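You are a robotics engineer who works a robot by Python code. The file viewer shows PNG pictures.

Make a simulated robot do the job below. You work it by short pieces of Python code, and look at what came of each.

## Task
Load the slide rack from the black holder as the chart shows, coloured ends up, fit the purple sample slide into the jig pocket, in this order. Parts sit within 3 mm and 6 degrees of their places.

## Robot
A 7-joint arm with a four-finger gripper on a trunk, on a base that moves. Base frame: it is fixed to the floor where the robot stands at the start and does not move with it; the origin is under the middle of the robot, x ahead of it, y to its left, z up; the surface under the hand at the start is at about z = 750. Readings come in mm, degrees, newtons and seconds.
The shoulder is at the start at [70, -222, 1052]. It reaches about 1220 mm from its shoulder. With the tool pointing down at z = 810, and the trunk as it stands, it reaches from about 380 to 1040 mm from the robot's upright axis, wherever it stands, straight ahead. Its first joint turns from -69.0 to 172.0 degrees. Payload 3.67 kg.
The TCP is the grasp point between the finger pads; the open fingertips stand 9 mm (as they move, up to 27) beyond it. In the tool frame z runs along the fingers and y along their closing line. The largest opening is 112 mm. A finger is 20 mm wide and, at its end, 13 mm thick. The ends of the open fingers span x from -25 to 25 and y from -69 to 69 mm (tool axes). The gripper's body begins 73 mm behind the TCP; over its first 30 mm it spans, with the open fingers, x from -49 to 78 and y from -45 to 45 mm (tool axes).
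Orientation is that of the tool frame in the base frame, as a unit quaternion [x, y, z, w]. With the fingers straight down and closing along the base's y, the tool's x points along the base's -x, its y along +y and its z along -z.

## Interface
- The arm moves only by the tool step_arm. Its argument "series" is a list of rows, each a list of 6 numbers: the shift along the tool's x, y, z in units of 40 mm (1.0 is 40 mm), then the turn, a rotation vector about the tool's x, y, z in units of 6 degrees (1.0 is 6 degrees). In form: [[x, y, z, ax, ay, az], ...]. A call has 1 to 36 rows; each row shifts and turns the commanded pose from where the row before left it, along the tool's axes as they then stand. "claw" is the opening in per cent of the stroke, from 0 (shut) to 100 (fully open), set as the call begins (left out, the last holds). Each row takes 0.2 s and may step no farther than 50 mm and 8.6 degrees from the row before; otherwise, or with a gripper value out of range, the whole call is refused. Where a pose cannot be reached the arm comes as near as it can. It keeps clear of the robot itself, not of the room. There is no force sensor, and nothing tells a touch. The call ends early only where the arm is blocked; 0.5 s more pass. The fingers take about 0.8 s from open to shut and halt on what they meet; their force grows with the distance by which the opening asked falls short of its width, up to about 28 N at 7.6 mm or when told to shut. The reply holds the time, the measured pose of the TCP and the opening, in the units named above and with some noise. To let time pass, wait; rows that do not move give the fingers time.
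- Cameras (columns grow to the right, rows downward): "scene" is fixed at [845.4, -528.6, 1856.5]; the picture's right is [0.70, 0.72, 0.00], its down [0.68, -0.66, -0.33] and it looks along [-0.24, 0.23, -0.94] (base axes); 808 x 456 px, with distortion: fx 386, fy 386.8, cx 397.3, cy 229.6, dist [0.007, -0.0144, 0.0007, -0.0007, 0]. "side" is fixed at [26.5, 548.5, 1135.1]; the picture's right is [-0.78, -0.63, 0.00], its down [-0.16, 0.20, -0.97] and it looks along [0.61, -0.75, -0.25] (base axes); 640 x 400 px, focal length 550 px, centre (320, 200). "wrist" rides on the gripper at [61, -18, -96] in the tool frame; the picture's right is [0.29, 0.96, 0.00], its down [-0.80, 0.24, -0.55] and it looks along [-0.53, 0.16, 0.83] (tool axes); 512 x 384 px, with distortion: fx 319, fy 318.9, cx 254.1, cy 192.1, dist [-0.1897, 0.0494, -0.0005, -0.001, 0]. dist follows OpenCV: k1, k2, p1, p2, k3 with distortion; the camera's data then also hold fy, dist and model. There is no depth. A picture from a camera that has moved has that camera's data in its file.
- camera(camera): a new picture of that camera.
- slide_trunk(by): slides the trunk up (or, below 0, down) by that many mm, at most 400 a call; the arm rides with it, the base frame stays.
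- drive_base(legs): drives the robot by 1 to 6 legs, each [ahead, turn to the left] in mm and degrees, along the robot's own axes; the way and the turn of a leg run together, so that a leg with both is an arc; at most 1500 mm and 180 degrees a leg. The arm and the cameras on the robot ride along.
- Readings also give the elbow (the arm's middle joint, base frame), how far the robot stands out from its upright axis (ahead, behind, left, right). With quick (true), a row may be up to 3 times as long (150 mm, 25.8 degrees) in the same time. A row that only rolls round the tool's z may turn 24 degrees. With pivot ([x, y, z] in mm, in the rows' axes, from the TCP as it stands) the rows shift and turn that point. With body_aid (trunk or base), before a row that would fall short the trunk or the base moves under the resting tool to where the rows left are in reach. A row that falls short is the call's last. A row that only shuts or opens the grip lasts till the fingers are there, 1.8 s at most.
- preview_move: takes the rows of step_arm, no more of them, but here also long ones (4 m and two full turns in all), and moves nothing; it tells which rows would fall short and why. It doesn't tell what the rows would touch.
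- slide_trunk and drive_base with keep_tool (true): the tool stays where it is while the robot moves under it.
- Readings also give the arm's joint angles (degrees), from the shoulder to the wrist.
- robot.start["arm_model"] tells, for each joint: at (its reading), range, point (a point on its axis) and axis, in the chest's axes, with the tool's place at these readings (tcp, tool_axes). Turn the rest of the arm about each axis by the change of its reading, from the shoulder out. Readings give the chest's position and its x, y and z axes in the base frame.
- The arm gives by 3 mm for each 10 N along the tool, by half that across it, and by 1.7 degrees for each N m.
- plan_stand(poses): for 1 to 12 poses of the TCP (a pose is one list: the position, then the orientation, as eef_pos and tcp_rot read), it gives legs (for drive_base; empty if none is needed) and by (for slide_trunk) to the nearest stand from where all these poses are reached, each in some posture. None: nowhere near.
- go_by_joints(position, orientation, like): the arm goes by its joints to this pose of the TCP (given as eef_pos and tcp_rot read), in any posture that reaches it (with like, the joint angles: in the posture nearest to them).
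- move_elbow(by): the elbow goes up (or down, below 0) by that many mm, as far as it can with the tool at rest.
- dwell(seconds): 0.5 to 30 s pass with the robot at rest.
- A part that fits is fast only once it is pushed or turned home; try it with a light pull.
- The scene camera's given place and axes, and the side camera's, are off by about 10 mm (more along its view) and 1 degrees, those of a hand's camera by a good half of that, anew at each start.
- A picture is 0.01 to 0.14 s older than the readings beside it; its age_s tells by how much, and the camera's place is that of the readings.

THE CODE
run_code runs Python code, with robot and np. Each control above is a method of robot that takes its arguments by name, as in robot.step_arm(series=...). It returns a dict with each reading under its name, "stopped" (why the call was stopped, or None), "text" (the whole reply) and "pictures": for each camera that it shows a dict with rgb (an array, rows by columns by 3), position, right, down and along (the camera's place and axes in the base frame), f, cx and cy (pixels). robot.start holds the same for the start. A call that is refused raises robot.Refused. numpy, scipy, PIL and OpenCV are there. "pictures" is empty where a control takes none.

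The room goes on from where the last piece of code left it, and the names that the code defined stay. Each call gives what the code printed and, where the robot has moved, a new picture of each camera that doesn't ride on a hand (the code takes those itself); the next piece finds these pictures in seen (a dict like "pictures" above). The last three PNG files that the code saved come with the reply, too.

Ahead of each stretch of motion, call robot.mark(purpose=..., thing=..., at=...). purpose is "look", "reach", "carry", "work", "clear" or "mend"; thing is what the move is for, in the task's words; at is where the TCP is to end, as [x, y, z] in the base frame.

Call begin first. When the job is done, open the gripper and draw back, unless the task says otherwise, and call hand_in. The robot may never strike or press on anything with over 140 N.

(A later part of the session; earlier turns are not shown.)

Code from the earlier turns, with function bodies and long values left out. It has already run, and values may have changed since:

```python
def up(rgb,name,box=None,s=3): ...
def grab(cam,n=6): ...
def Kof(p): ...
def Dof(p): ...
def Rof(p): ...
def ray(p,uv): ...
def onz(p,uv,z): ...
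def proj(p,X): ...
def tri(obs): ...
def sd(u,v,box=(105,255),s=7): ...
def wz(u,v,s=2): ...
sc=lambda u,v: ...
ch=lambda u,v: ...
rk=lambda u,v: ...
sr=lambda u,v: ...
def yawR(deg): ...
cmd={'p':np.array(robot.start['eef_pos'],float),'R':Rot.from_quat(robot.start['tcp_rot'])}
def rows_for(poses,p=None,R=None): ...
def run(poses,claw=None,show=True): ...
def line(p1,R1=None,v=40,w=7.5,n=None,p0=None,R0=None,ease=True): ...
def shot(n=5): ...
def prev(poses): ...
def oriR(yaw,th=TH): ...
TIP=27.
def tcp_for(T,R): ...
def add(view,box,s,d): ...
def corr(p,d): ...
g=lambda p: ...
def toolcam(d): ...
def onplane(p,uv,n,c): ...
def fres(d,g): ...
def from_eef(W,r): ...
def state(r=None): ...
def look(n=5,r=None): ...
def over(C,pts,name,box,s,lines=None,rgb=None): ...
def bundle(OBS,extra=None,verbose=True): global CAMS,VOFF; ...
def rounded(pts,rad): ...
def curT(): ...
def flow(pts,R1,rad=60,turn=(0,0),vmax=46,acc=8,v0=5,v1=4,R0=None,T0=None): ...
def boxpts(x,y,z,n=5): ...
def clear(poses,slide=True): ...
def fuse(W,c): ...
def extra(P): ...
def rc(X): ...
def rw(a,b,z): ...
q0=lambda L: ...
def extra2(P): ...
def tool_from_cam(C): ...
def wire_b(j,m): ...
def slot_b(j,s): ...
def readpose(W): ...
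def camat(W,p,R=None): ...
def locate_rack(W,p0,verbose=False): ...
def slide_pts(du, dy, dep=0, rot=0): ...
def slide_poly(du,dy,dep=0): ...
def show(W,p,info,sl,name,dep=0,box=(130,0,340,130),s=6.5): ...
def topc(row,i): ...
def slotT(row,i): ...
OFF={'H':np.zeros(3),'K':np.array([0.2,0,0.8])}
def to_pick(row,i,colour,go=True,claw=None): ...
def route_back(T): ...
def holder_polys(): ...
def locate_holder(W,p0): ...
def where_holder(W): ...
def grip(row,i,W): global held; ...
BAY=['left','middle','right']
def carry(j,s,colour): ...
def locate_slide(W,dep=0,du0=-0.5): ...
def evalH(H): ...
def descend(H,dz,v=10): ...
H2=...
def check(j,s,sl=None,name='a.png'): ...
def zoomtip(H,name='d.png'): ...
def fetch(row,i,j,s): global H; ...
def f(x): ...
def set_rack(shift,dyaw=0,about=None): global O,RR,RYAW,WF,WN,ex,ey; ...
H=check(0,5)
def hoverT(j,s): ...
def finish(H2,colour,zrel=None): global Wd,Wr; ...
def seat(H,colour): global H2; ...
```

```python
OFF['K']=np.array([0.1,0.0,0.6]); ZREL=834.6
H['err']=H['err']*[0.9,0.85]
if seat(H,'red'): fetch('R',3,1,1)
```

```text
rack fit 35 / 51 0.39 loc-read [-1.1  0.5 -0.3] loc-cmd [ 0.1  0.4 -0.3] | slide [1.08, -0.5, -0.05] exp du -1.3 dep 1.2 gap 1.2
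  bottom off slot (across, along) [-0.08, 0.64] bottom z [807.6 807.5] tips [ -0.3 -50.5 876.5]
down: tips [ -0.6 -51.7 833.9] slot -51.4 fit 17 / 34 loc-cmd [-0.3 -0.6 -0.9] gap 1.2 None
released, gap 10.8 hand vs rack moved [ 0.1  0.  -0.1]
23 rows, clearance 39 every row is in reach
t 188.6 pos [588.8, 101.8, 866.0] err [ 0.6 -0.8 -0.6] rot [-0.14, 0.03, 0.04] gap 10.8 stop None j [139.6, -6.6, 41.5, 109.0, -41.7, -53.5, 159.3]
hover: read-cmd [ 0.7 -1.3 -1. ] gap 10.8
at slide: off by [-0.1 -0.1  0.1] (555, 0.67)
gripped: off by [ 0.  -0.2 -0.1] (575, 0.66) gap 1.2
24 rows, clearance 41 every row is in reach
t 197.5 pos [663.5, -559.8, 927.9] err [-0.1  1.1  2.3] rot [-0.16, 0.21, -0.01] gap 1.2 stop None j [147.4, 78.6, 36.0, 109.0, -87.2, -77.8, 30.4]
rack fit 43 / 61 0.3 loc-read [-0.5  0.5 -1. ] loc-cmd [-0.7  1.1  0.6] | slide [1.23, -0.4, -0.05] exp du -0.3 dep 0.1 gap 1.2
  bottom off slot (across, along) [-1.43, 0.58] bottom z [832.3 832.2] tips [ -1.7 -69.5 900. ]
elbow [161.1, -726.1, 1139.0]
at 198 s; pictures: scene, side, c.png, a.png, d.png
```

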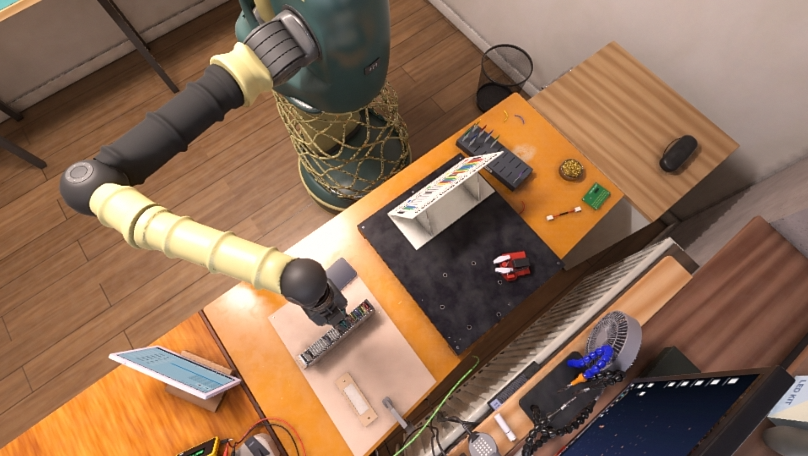

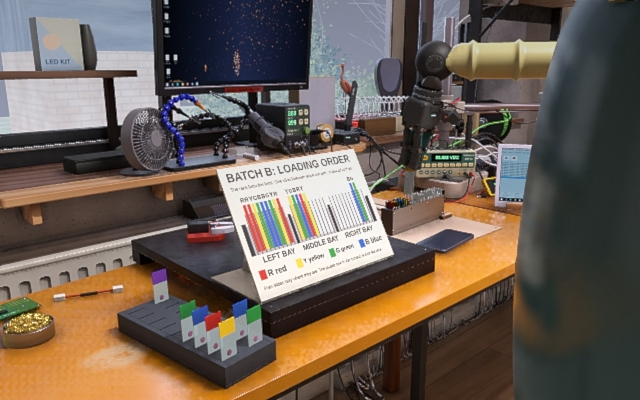

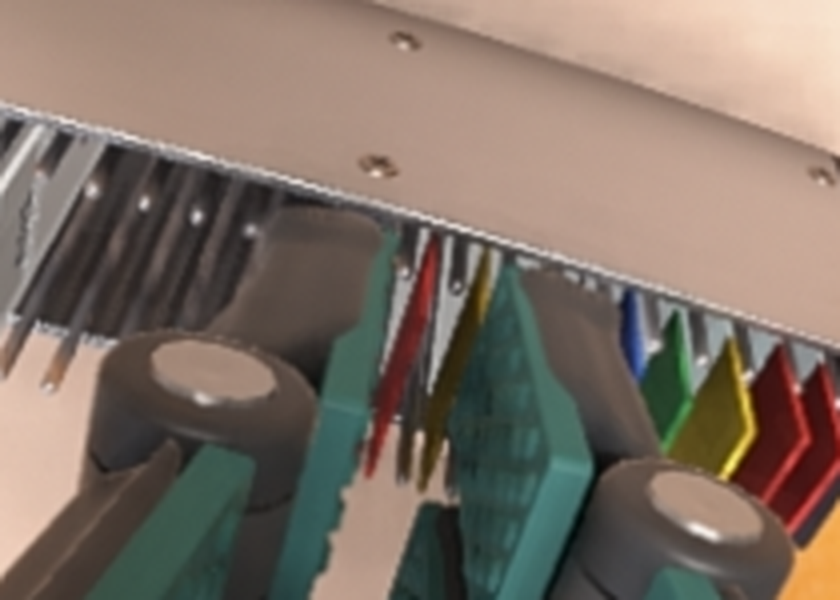

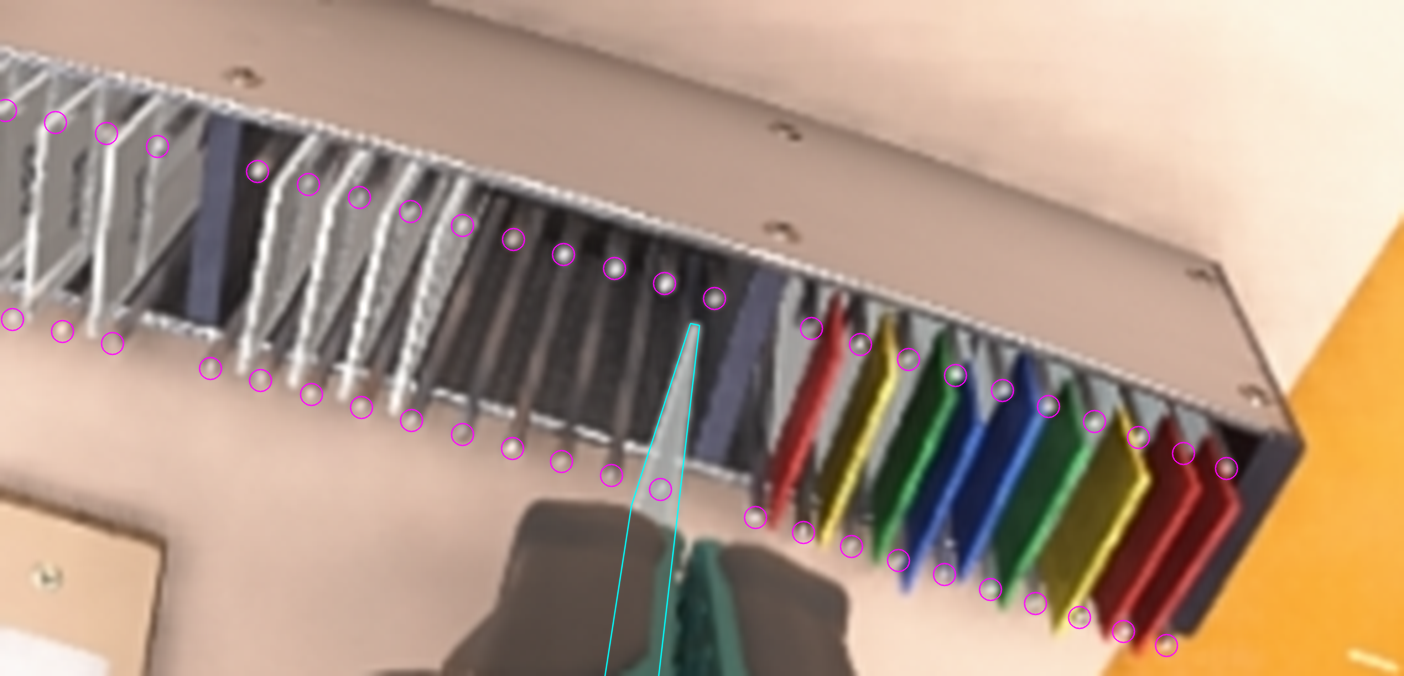

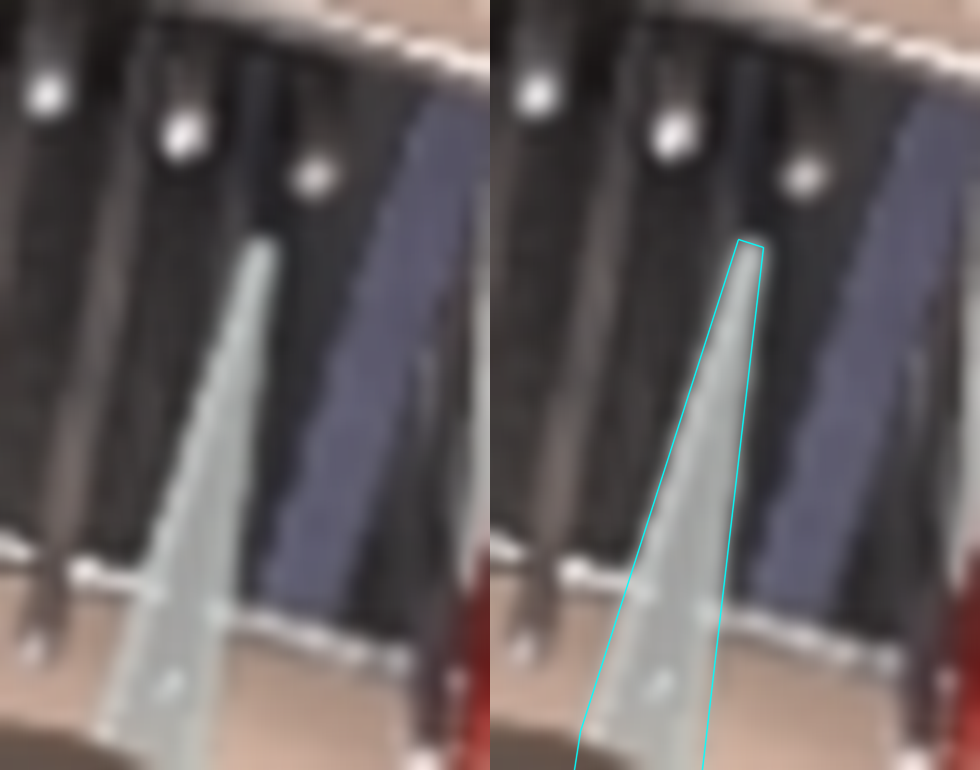

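```python
OFF['K']=np.array([-0.4,0.4,0.6])
H['err']=H['err']*[0.9,0.85]
if seat(H,'yellow'): fetch('L',3,1,2)
```

```text
rack fit 41 / 53 0.35 loc-read [-0.5  0.7 -0.7] loc-cmd [-0.5  0.3  0.7] | slide [1.21, -0.4, -0.05] exp du -0.3 dep 0.1 gap 1.2
  bottom off slot (across, along) [0.14, -0.63] bottom z [809.3 809.2] tips [ -0.1 -70.7 877. ]
down: tips [  0.5 -70.2 834.6] slot -70.3 fit 21 / 41 loc-cmd [0.  0.5 0.7] gap 1.2 None
released, gap 10.7 hand vs rack moved [-0.6 -0.1  0.5]
24 rows, clearance 42 every row is in reach
t 208.1 pos [589.8, 148.6, 867.4] err [1.7 0.4 0.8] rot [-0.3, 0.03, 0.04] gap 10.7 stop None j [139.0, -10.8, 43.3, 104.3, -38.5, -55.4, 159.2]
hover: read-cmd [1.4 0.7 1.3] gap 10.7
at slide: off by [-0.3  0.  -0.1] (298, 0.67)
gripped: off by [-0.1  0.  -0.2] (320, 0.65) gap 1.2
25 rows, clearance 42 every row is in reach
t 217.4 pos [663.8, -567.6, 925.8] err [0.2 0.1 0.2] rot [-0.18, -0.02, 0.1] gap 1.2 stop None j [150.2, 78.2, 32.3, 108.3, -86.6, -76.4, 29.4]
rack fit 44 / 59 0.28 loc-read [-0.1  0.1  0.1] loc-cmd [ 1.  -0.2  0.3] | slide [1.16, 0.1, -0.15] exp du -0.5 dep 0.0 gap 1.2
  bottom off slot (across, along) [0.79, -0.69] bottom z [832. 832.] tips [  0.8 -77.3 899.7]
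elbow [159.7, -726.2, 1148.4]
at 218 s; pictures: scene, side, c.png, a.png, d.png
```

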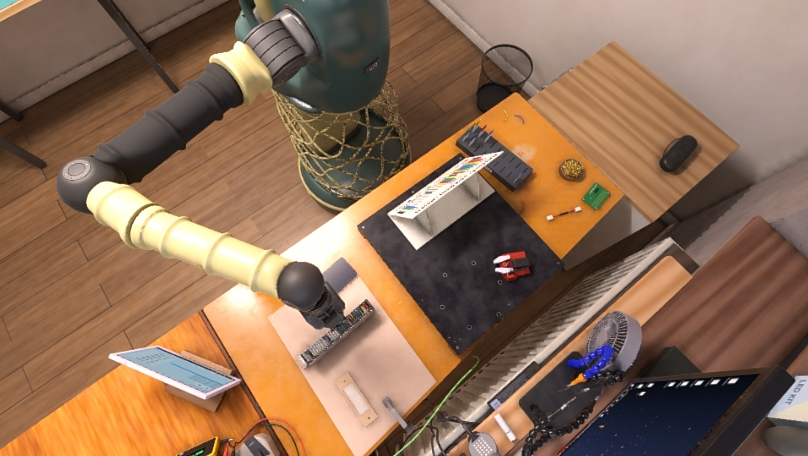

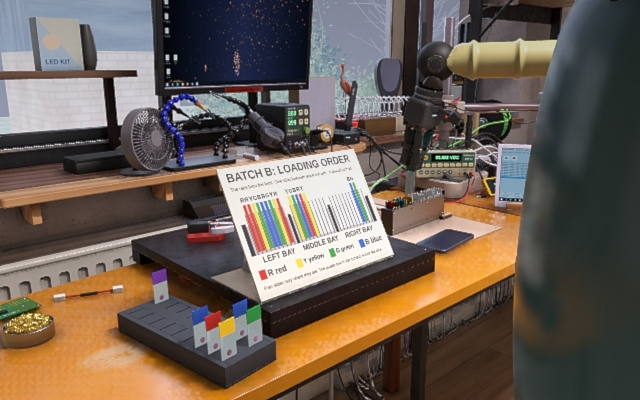

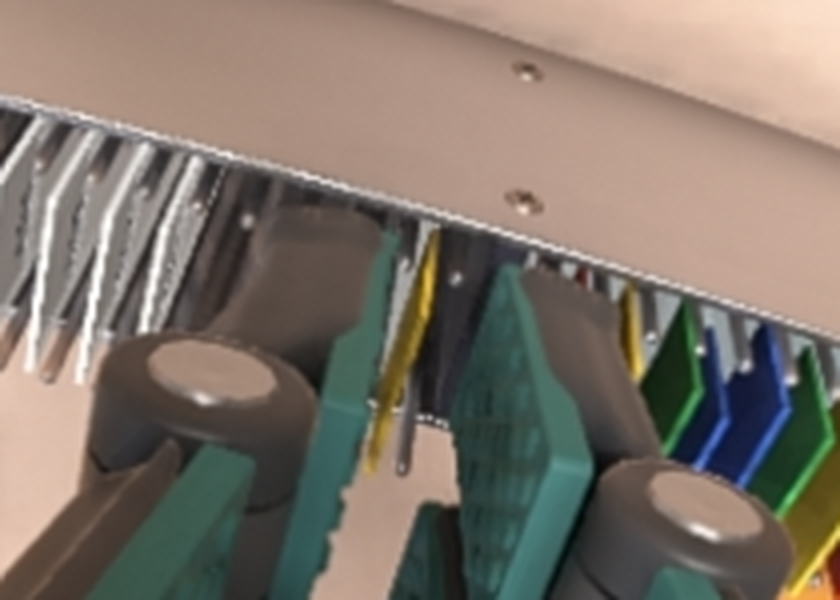

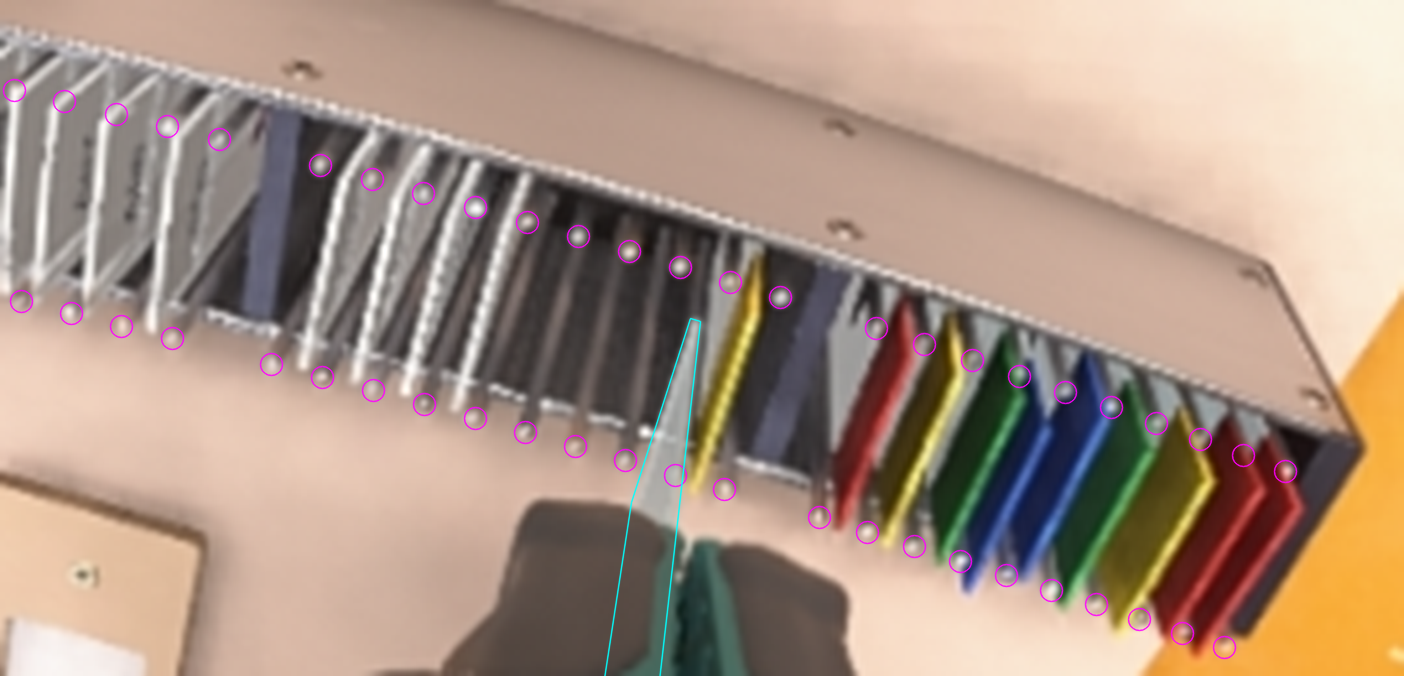

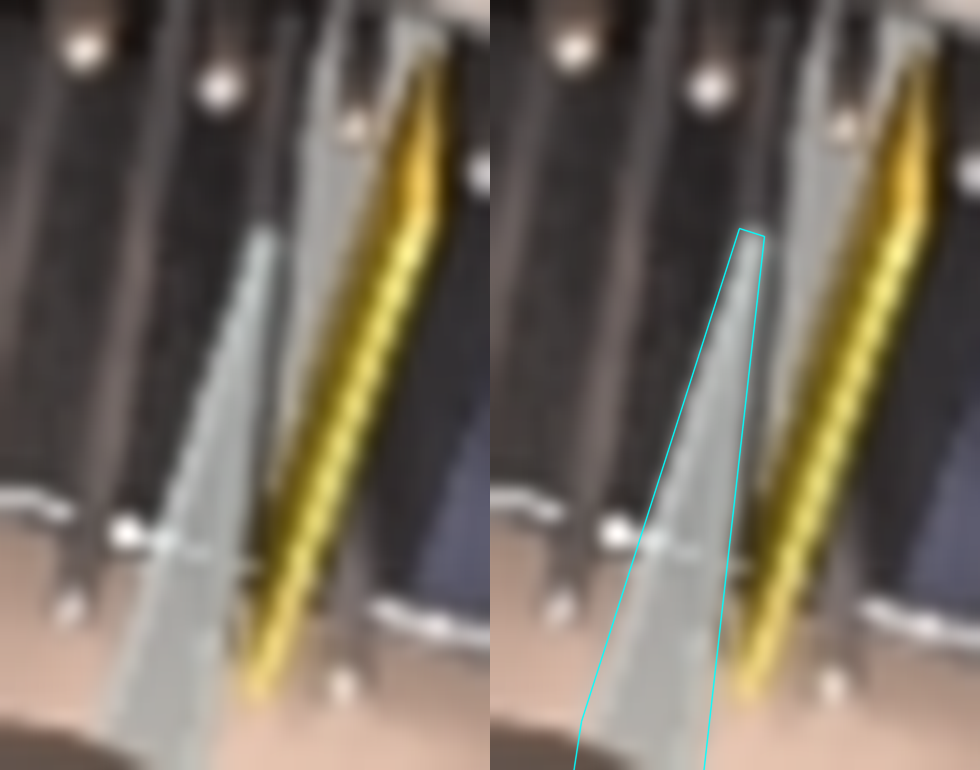

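```python
OFF['K']=np.array([0.1,0.2,0.5]); OFF['H']=np.array([0.5,0,0.])
H['err']=H['err']*[0.9,0.85]
if seat(H,'green'): fetch('L',2,1,3)
```

```text
rack fit 33 / 54 0.33 loc-read [-0.4 -0.  -0.1] loc-cmd [0.3 0.8 0.4] | slide [1.17, 0.1, -0.2] exp du -0.5 dep 0.0 gap 1.2
  bottom off slot (across, along) [-0.66, 0.72] bottom z [809.3 809.3] tips [ -0.6 -75.7 877.1]
down: tips [ -1.  -75.6 833.6] slot -76.7 fit 19 / 42 loc-cmd [-0.4  1.2 -0.5] gap 1.2 None
released, gap 10.6 hand vs rack moved [-0.5 -0.1  0.6]
24 rows, clearance 40 every row is in reach
t 228.0 pos [562.2, 149.8, 864.1] err [ 0.5  1.7 -2.1] rot [-0.29, 0.2, 0.1] gap 10.6 stop None j [139.7, -10.5, 45.0, 107.4, -39.7, -54.6, 162.2]
hover: read-cmd [ 0.1  2.1 -1.5] gap 10.6
at slide: off by [0.4 0.6 0.4] (281, 0.72)
gripped: off by [0.6 0.4 0.1] (300, 0.7) gap 1.0
25 rows, clearance 41 every row is in reach
t 237.6 pos [663.5, -572.3, 926.0] err [0.9 1.5 0.3] rot [-0.15, 0.44, -0.01] gap 1.0 stop None j [147.0, 79.4, 36.2, 107.9, -87.4, -78.0, 28.9]
rack fit 52 / 61 0.32 loc-read [-0.1 -0.2 -0.4] loc-cmd [ 0.9  1.3 -0.7] | slide [1.15, -0.0, -0.15] exp du -0.9 dep 0.3 gap 1.0
  bottom off slot (across, along) [-0.56, 0.65] bottom z [830.8 830.7] tips [ -0.2 -82.1 898.8]
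elbow [157.6, -728.9, 1137.6]
at 238 s; pictures: scene, side, c.png, a.png, d.png
```

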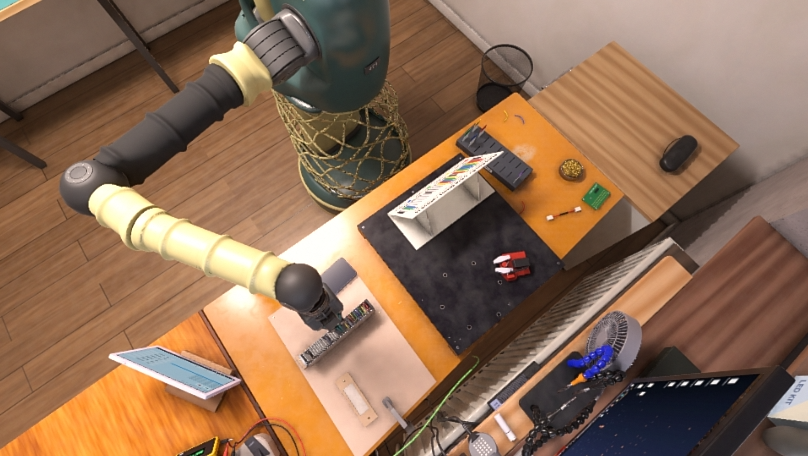

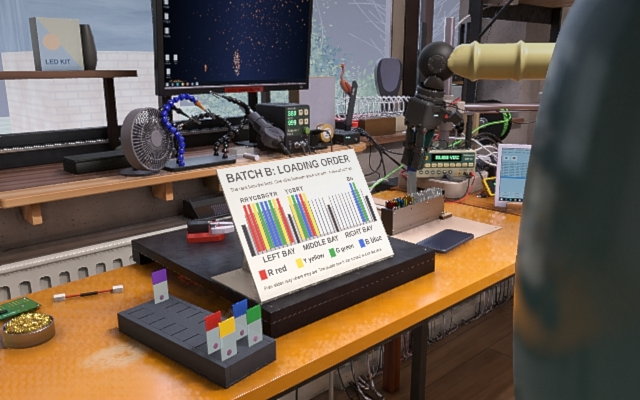

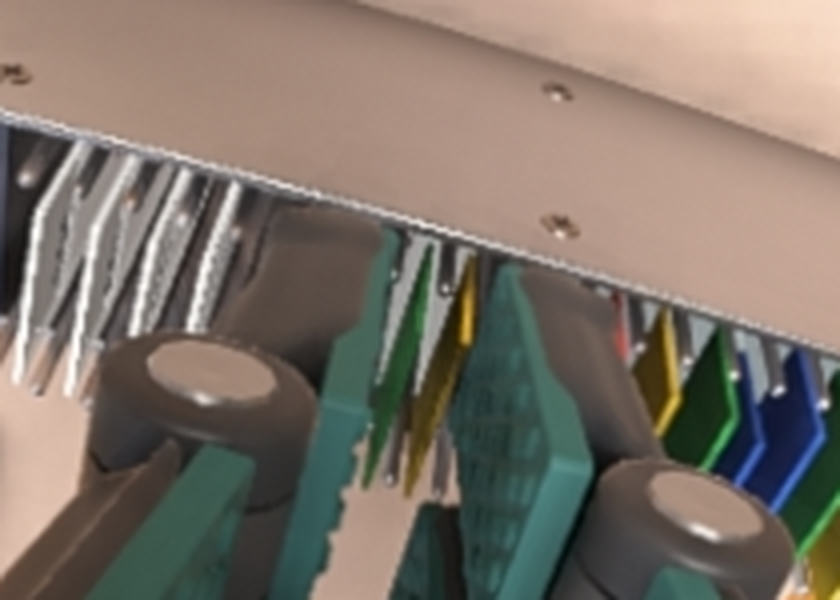

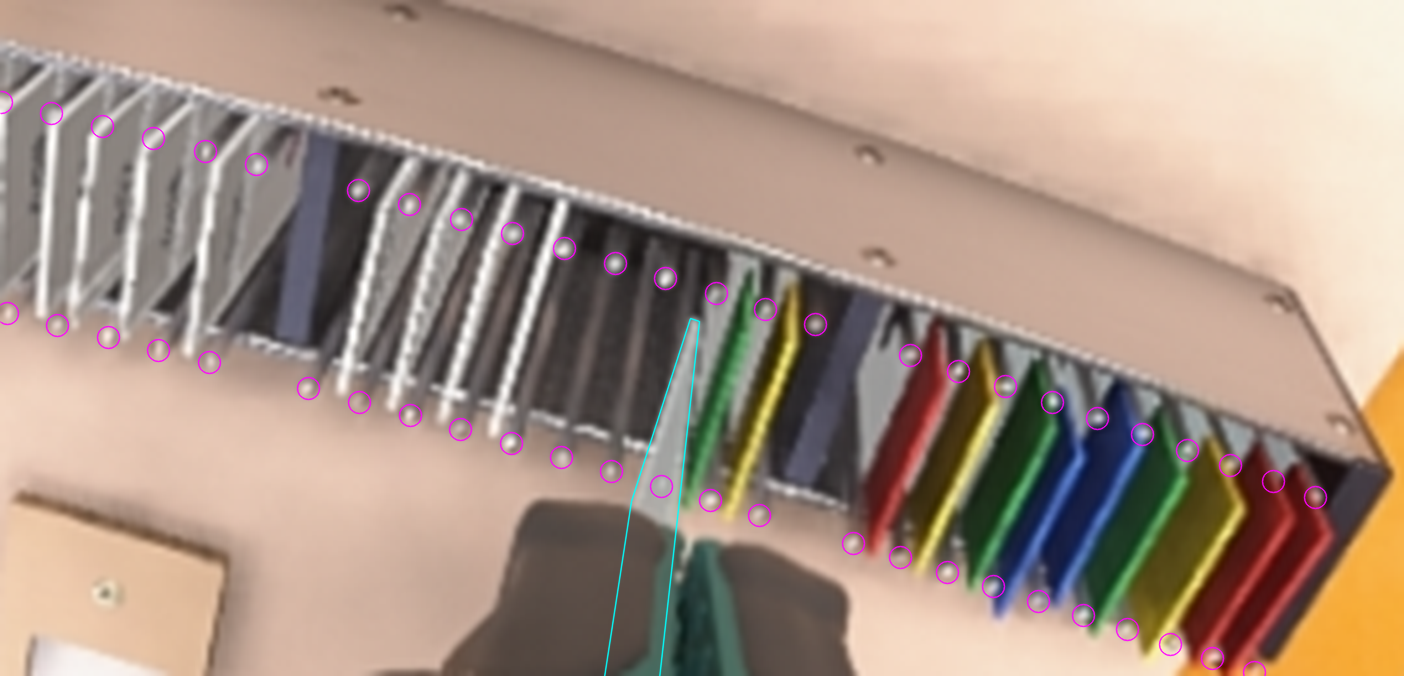

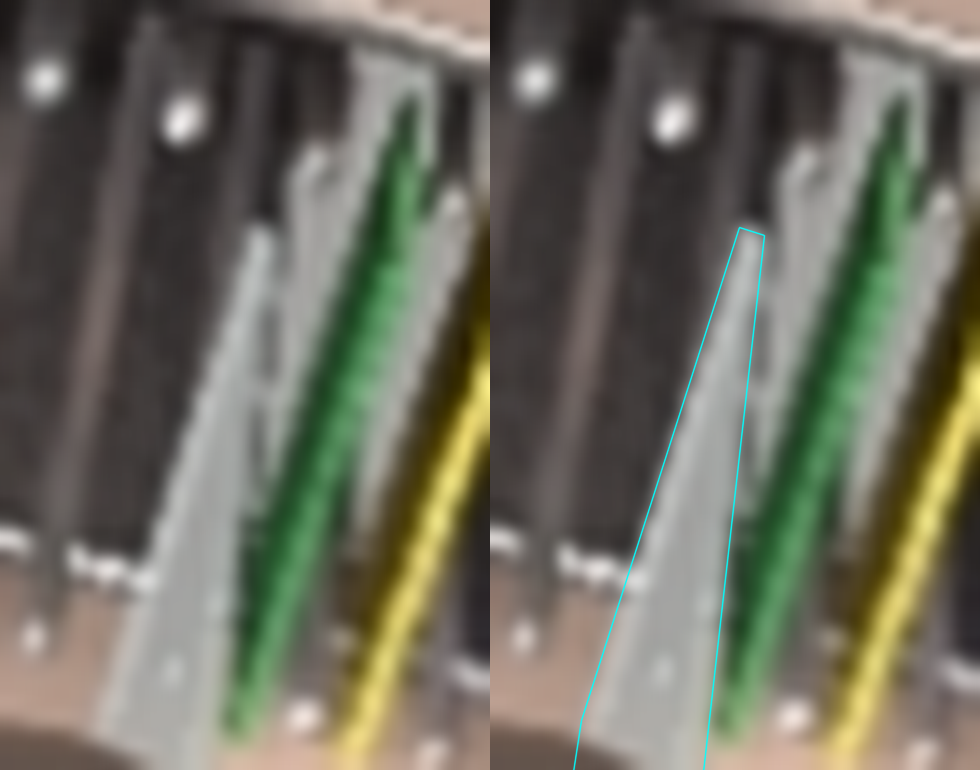

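```python
OFF['K']=np.array([0.2,0.6,0.2]); OFF['H']=np.array([0.5,0.6,-0.4])
H['err']=H['err']*[0.8,0.7]
if seat(H,'blue'): fetch('L',1,1,4)
```

```text
rack fit 42 / 54 0.27 loc-read [-0.9  0.9 -0.4] loc-cmd [0.8 0.5 0.7] | slide [1.2, 0.1, -0.2] exp du -0.9 dep 0.3 gap 1.0
  bottom off slot (across, along) [-0.11, -0.49] bottom z [810.4 810.2] tips [  0.3 -83.3 878.3]
down: tips [ -0.4 -82.2 834.7] slot -83.1 fit 24 / 45 loc-cmd [0.1 1.6 0.9] gap 1.0 None
released, gap 10.9 hand vs rack moved [ 0.5 -0.1 -0.3]
24 rows, clearance 40 every row is in reach
t 248.4 pos [537.6, 148.4, 866.2] err [ 1.8  1.1 -0.4] rot [-0.22, -0.05, 0.05] gap 10.9 stop None j [141.9, -11.2, 45.6, 110.3, -38.3, -52.7, 163.3]
hover: read-cmd [ 1.9  1.4 -1.1] gap 10.9
at slide: off by [ 0.7 -1.  -1.3] (274, 0.76)
gripped: off by [-0.8  0.7 -0.4] (292, 0.72) gap 1.0
25 rows, clearance 42 every row is in reach
t 257.5 pos [663.4, -579.5, 926.6] err [1.3 1.1 0.6] rot [0.05, 0.09, 0.13] gap 1.0 stop None j [148.6, 79.8, 35.2, 107.3, -87.1, -78.4, 27.9]
rack fit 44 / 61 0.27 loc-read [-0.5 -0.7  0.4] loc-cmd [0.6 0.3 1.5] | slide [1.14, 0.3, -0.2] exp du -1.2 dep -0.2 gap 1.0
  bottom off slot (across, along) [-0.69, -0.6] bottom z [833.8 833.7] tips [ -0.3 -89.9 901.3]
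elbow [156.1, -728.9, 1132.6]
at 258 s; pictures: scene, side, c.png, a.png, d.png
```

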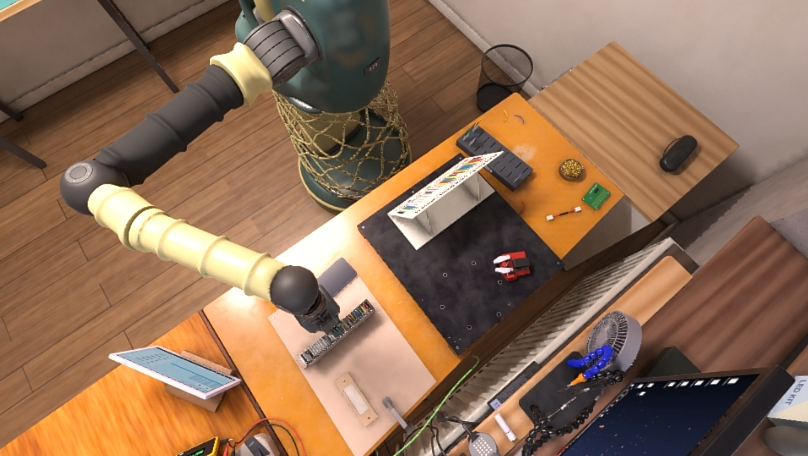

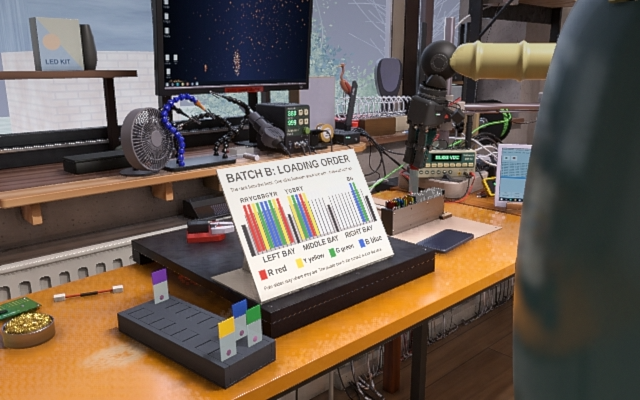

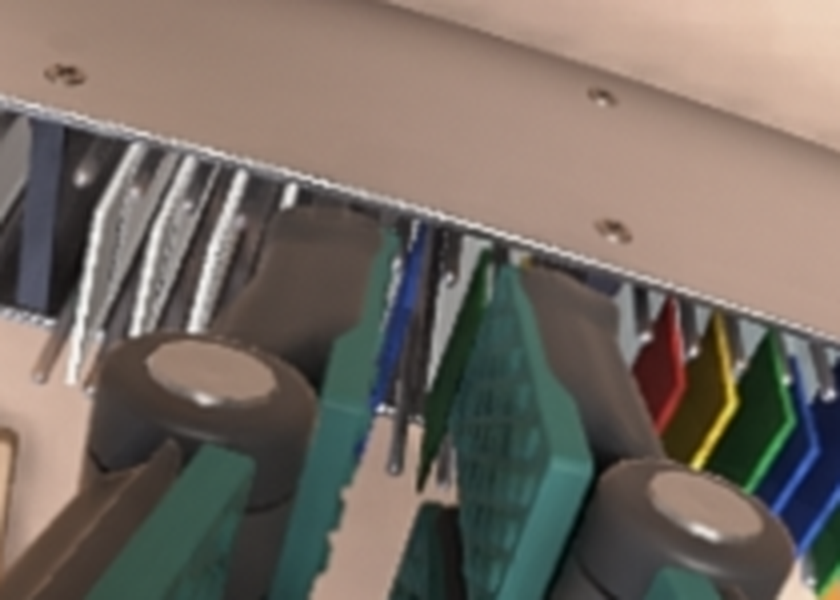

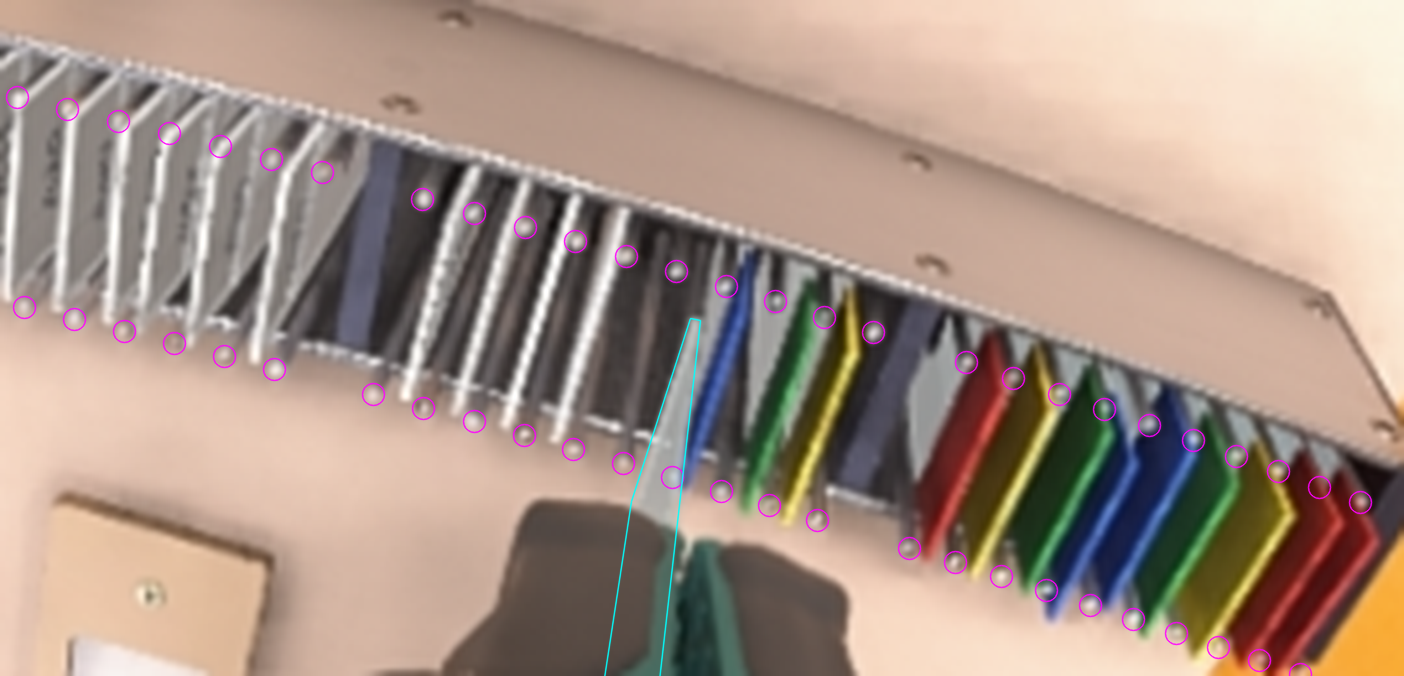

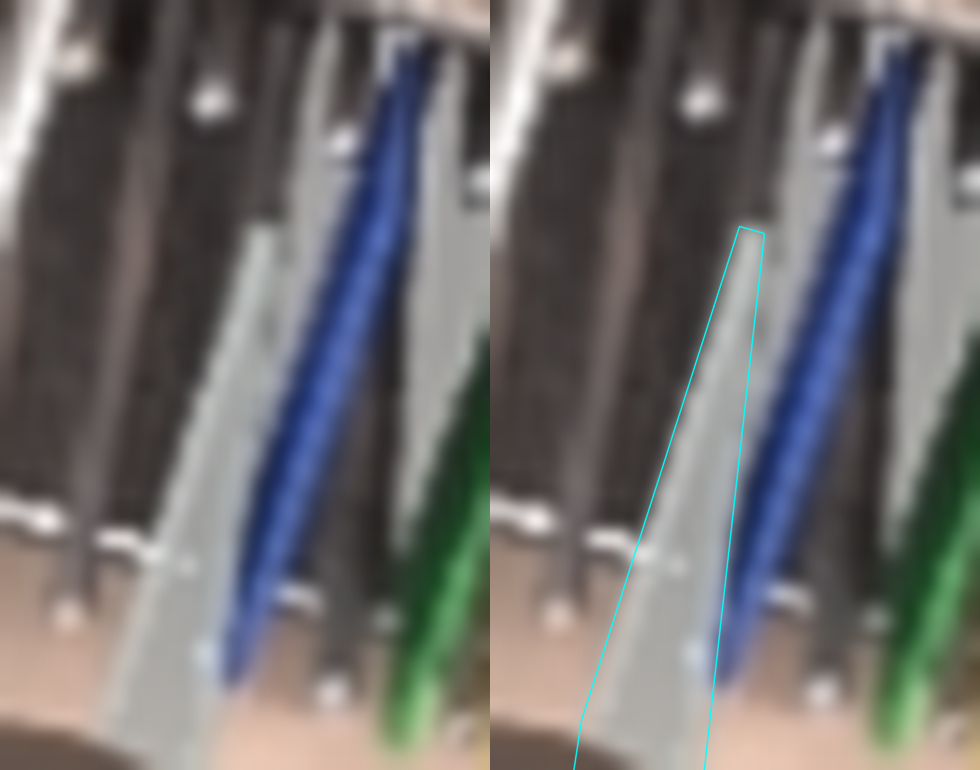

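```python
OFF['K']=np.array([0.2,0.5,0.5]); OFF['H']=np.array([0.9,0.8,-0.6])
H['err']=H['err']*[0.8,0.7]
if seat(H,'red'): fetch('L',0,1,5)
```

```text
rack fit 30 / 53 0.4 loc-read [-1.2 -0.2 -0.3] loc-cmd [0.2 0.3 1.3] | slide [1.16, 0.3, -0.2] exp du -1.2 dep -0.2 gap 1.0
  bottom off slot (across, along) [-0.32, -0.05] bottom z [809.3 809.3] tips [ -0.  -89.4 876.8]
down: tips [  0.3 -89.8 832.9] slot -89.5 fit 25 / 43 loc-cmd [ 0.4 -0.2 -0.3] gap 1.0 None
at 261 s; pictures: scene, side, a.png, c.png
```

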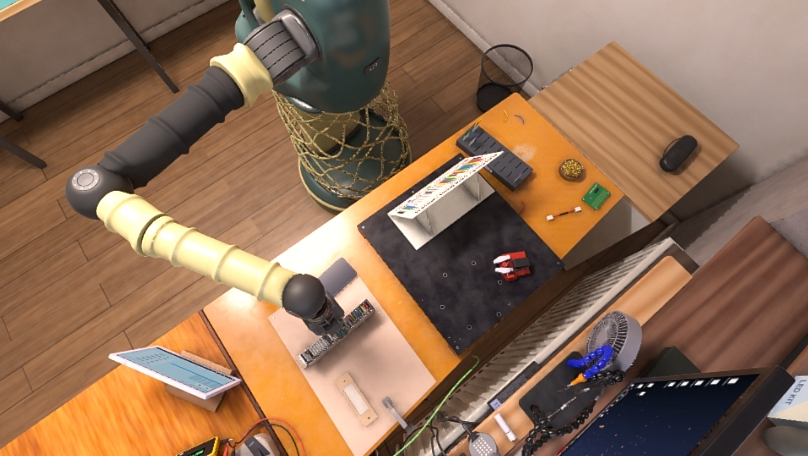

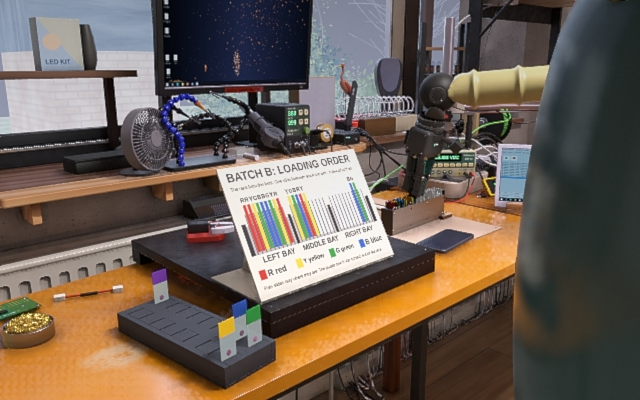

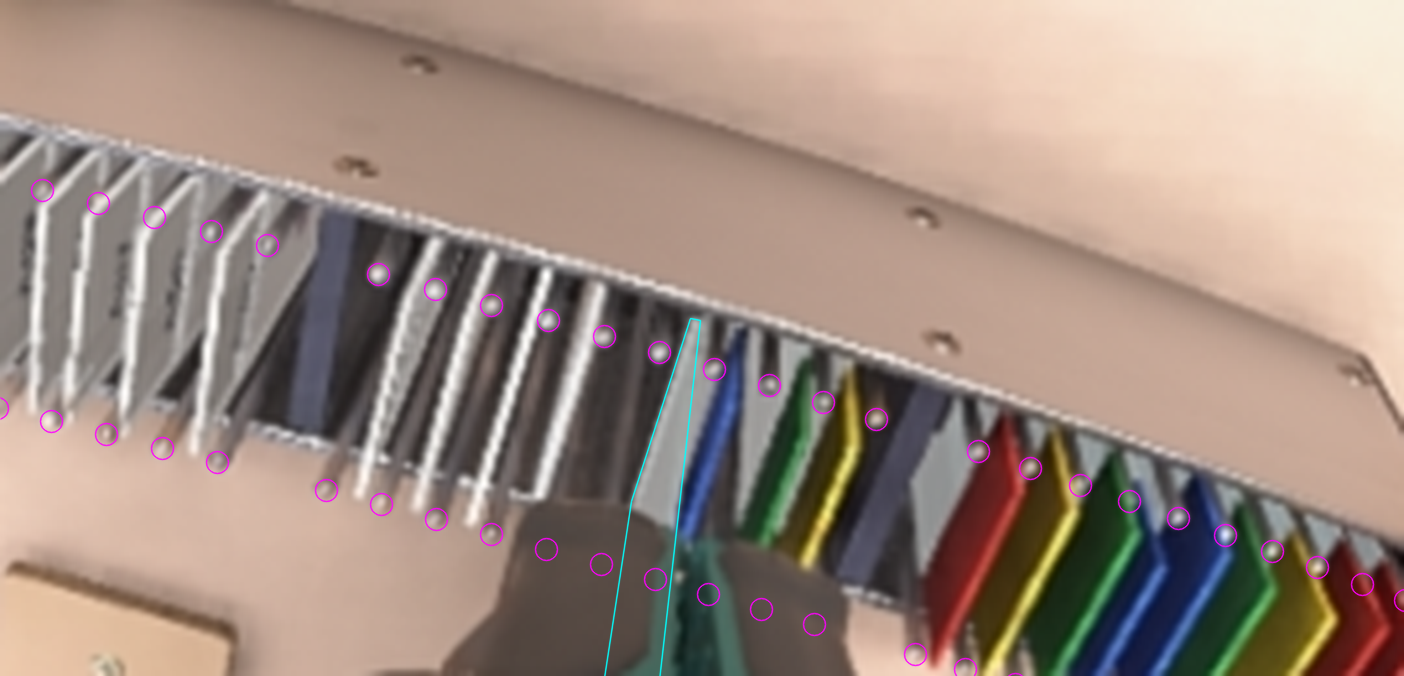

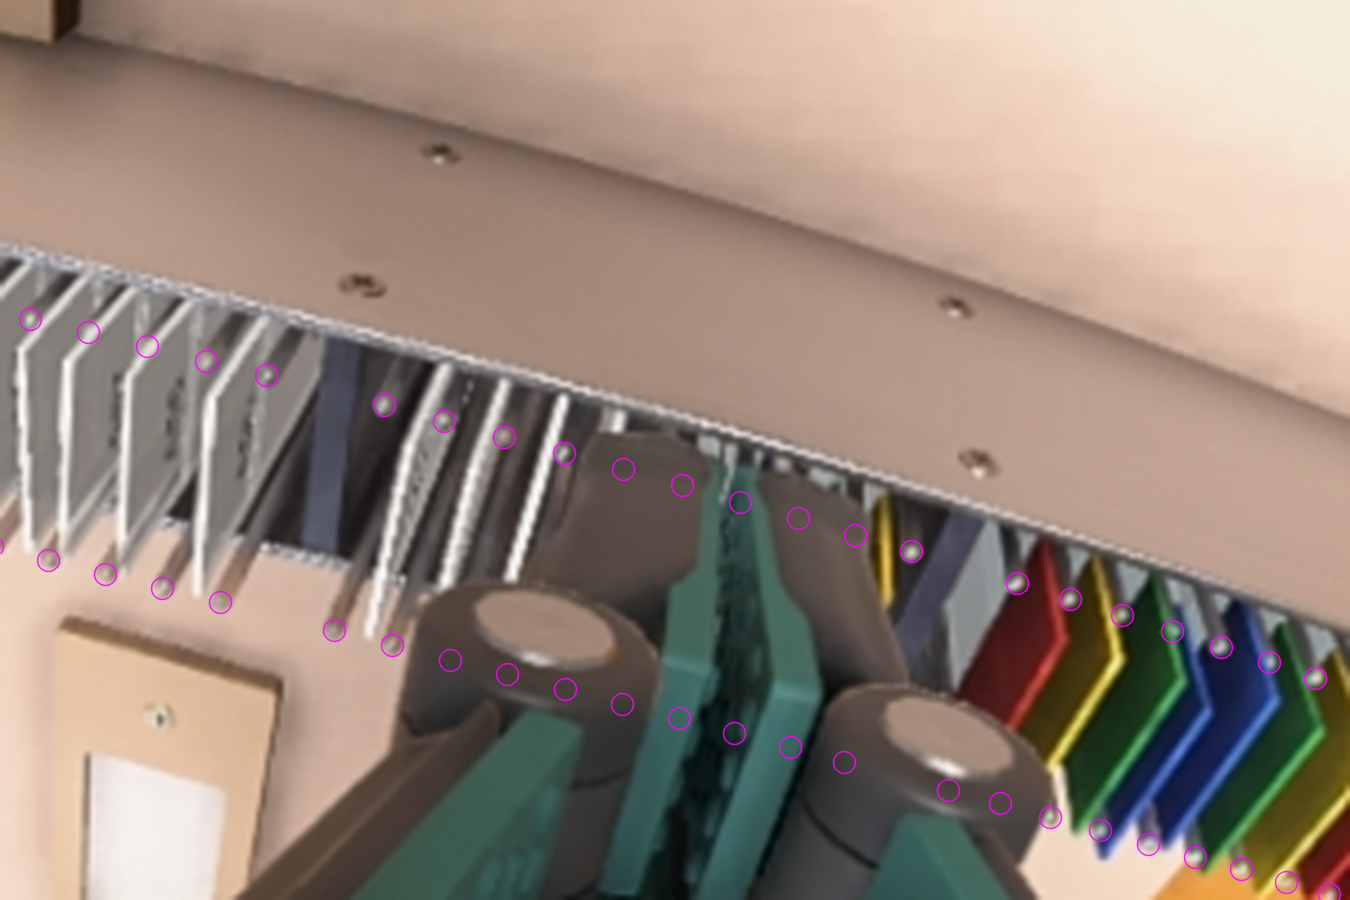

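```python
def release(colour,j,s,p,lift=0):
    global Wr
    robot.mark(purpose='clear',thing=f'{colour} slide in {BAY[j]} bay slot {s}',at=(cmd['p']+[0,0,lift]).round(1).tolist())
    if lift: run([(cmd['p']+[0,0,lift],cmd['R'])],show=False)
    run([(cmd['p'].copy(),cmd['R'])],claw=10,show=False)
    W=Wr=look(3); up(W['rgb'],'c.png',(150,40,360,190),4); p2,_=locate_rack(W,p+[0,0,lift]); print('released, gap',W['gap'],'hand vs rack moved',(p2-p).round(1)); return True
release('red',1,4,locate_rack(Wd,readpose(Wd))[0],1.2)
ZREL=835.0
def finish(H2,colour,zrel=None):
    global Wd
    zrel=zrel or ZREL
    H2=dict(H2); H2['err']=np.array([H2['err'][0]*0.5,H2['err'][1]*0.3]); j,s=H2['j'],H2['s']
    ez_=(H2['p']-cmd['p'])[2]
    r=descend(H2,H2['tip'][2]-zrel-0.6*(ez_-0.3),v=14)
    W=Wd=look(4); p,info=locate_rack(W,readpose(W)); tip=rc(p+W['Rtool'].apply([0,0,TIP]))[0]
    print('down: tips',tip.round(1),'slot',round(slot_b(j,s),1),'fit',info['n'],'/',info['of'],'loc-cmd',(p-cmd['p']).round(1),'gap',W['gap'],r['stopped'])
    if r['stopped'] or tip[2]-zrel>2.5 or tip[2]<833.0 or abs(tip[1]-slot_b(j,s))>2.3: 
        show(W,p,info,None,'c.png',box=(100,0,400,200),s=4.5); return False
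    return release(colour,j,s,p)
fetch('L',0,1,5)
```

```text
released, gap 10.9 hand vs rack moved [-0.6 -0.2  1.3]
24 rows, clearance 40 every row is in reach
t 268.6 pos [511.7, 149.7, 865.7] err [ 2.2  2.7 -1.1] rot [-0.37, 0.14, 0.27] gap 10.9 stop None j [143.8, -11.9, 46.6, 113.0, -37.2, -51.2, 164.3]
hover: read-cmd [ 1.4  2.3 -0.8] gap 10.9
at slide: off by [-0.4  1.   0.5] (273, 0.72)
gripped: off by [-0.7 -1.9 -0.1] (302, 0.73) gap 1.2
25 rows, clearance 43 every row is in reach
t 278.4 pos [662.9, -586.5, 925.8] err [1.3 0.4 0.1] rot [-0.24, 0.21, -0.25] gap 1.2 stop None j [148.5, 80.1, 35.6, 106.9, -87.4, -78.8, 27.5]
rack fit 43 / 61 0.29 loc-read [-0.9 -0.2  0.5] loc-cmd [0.9 0.7 0.8] | slide [1.09, 1.4, -0.15] exp du 1.4 dep 0.1 gap 1.2
  bottom off slot (across, along) [-1.58, -0.25] bottom z [832.6 832.5] tips [ -0.1 -95.9 900.3]
elbow [151.7, -730.4, 1125.6]
at 279 s; pictures: scene, side, c.png, a.png, d.png
```

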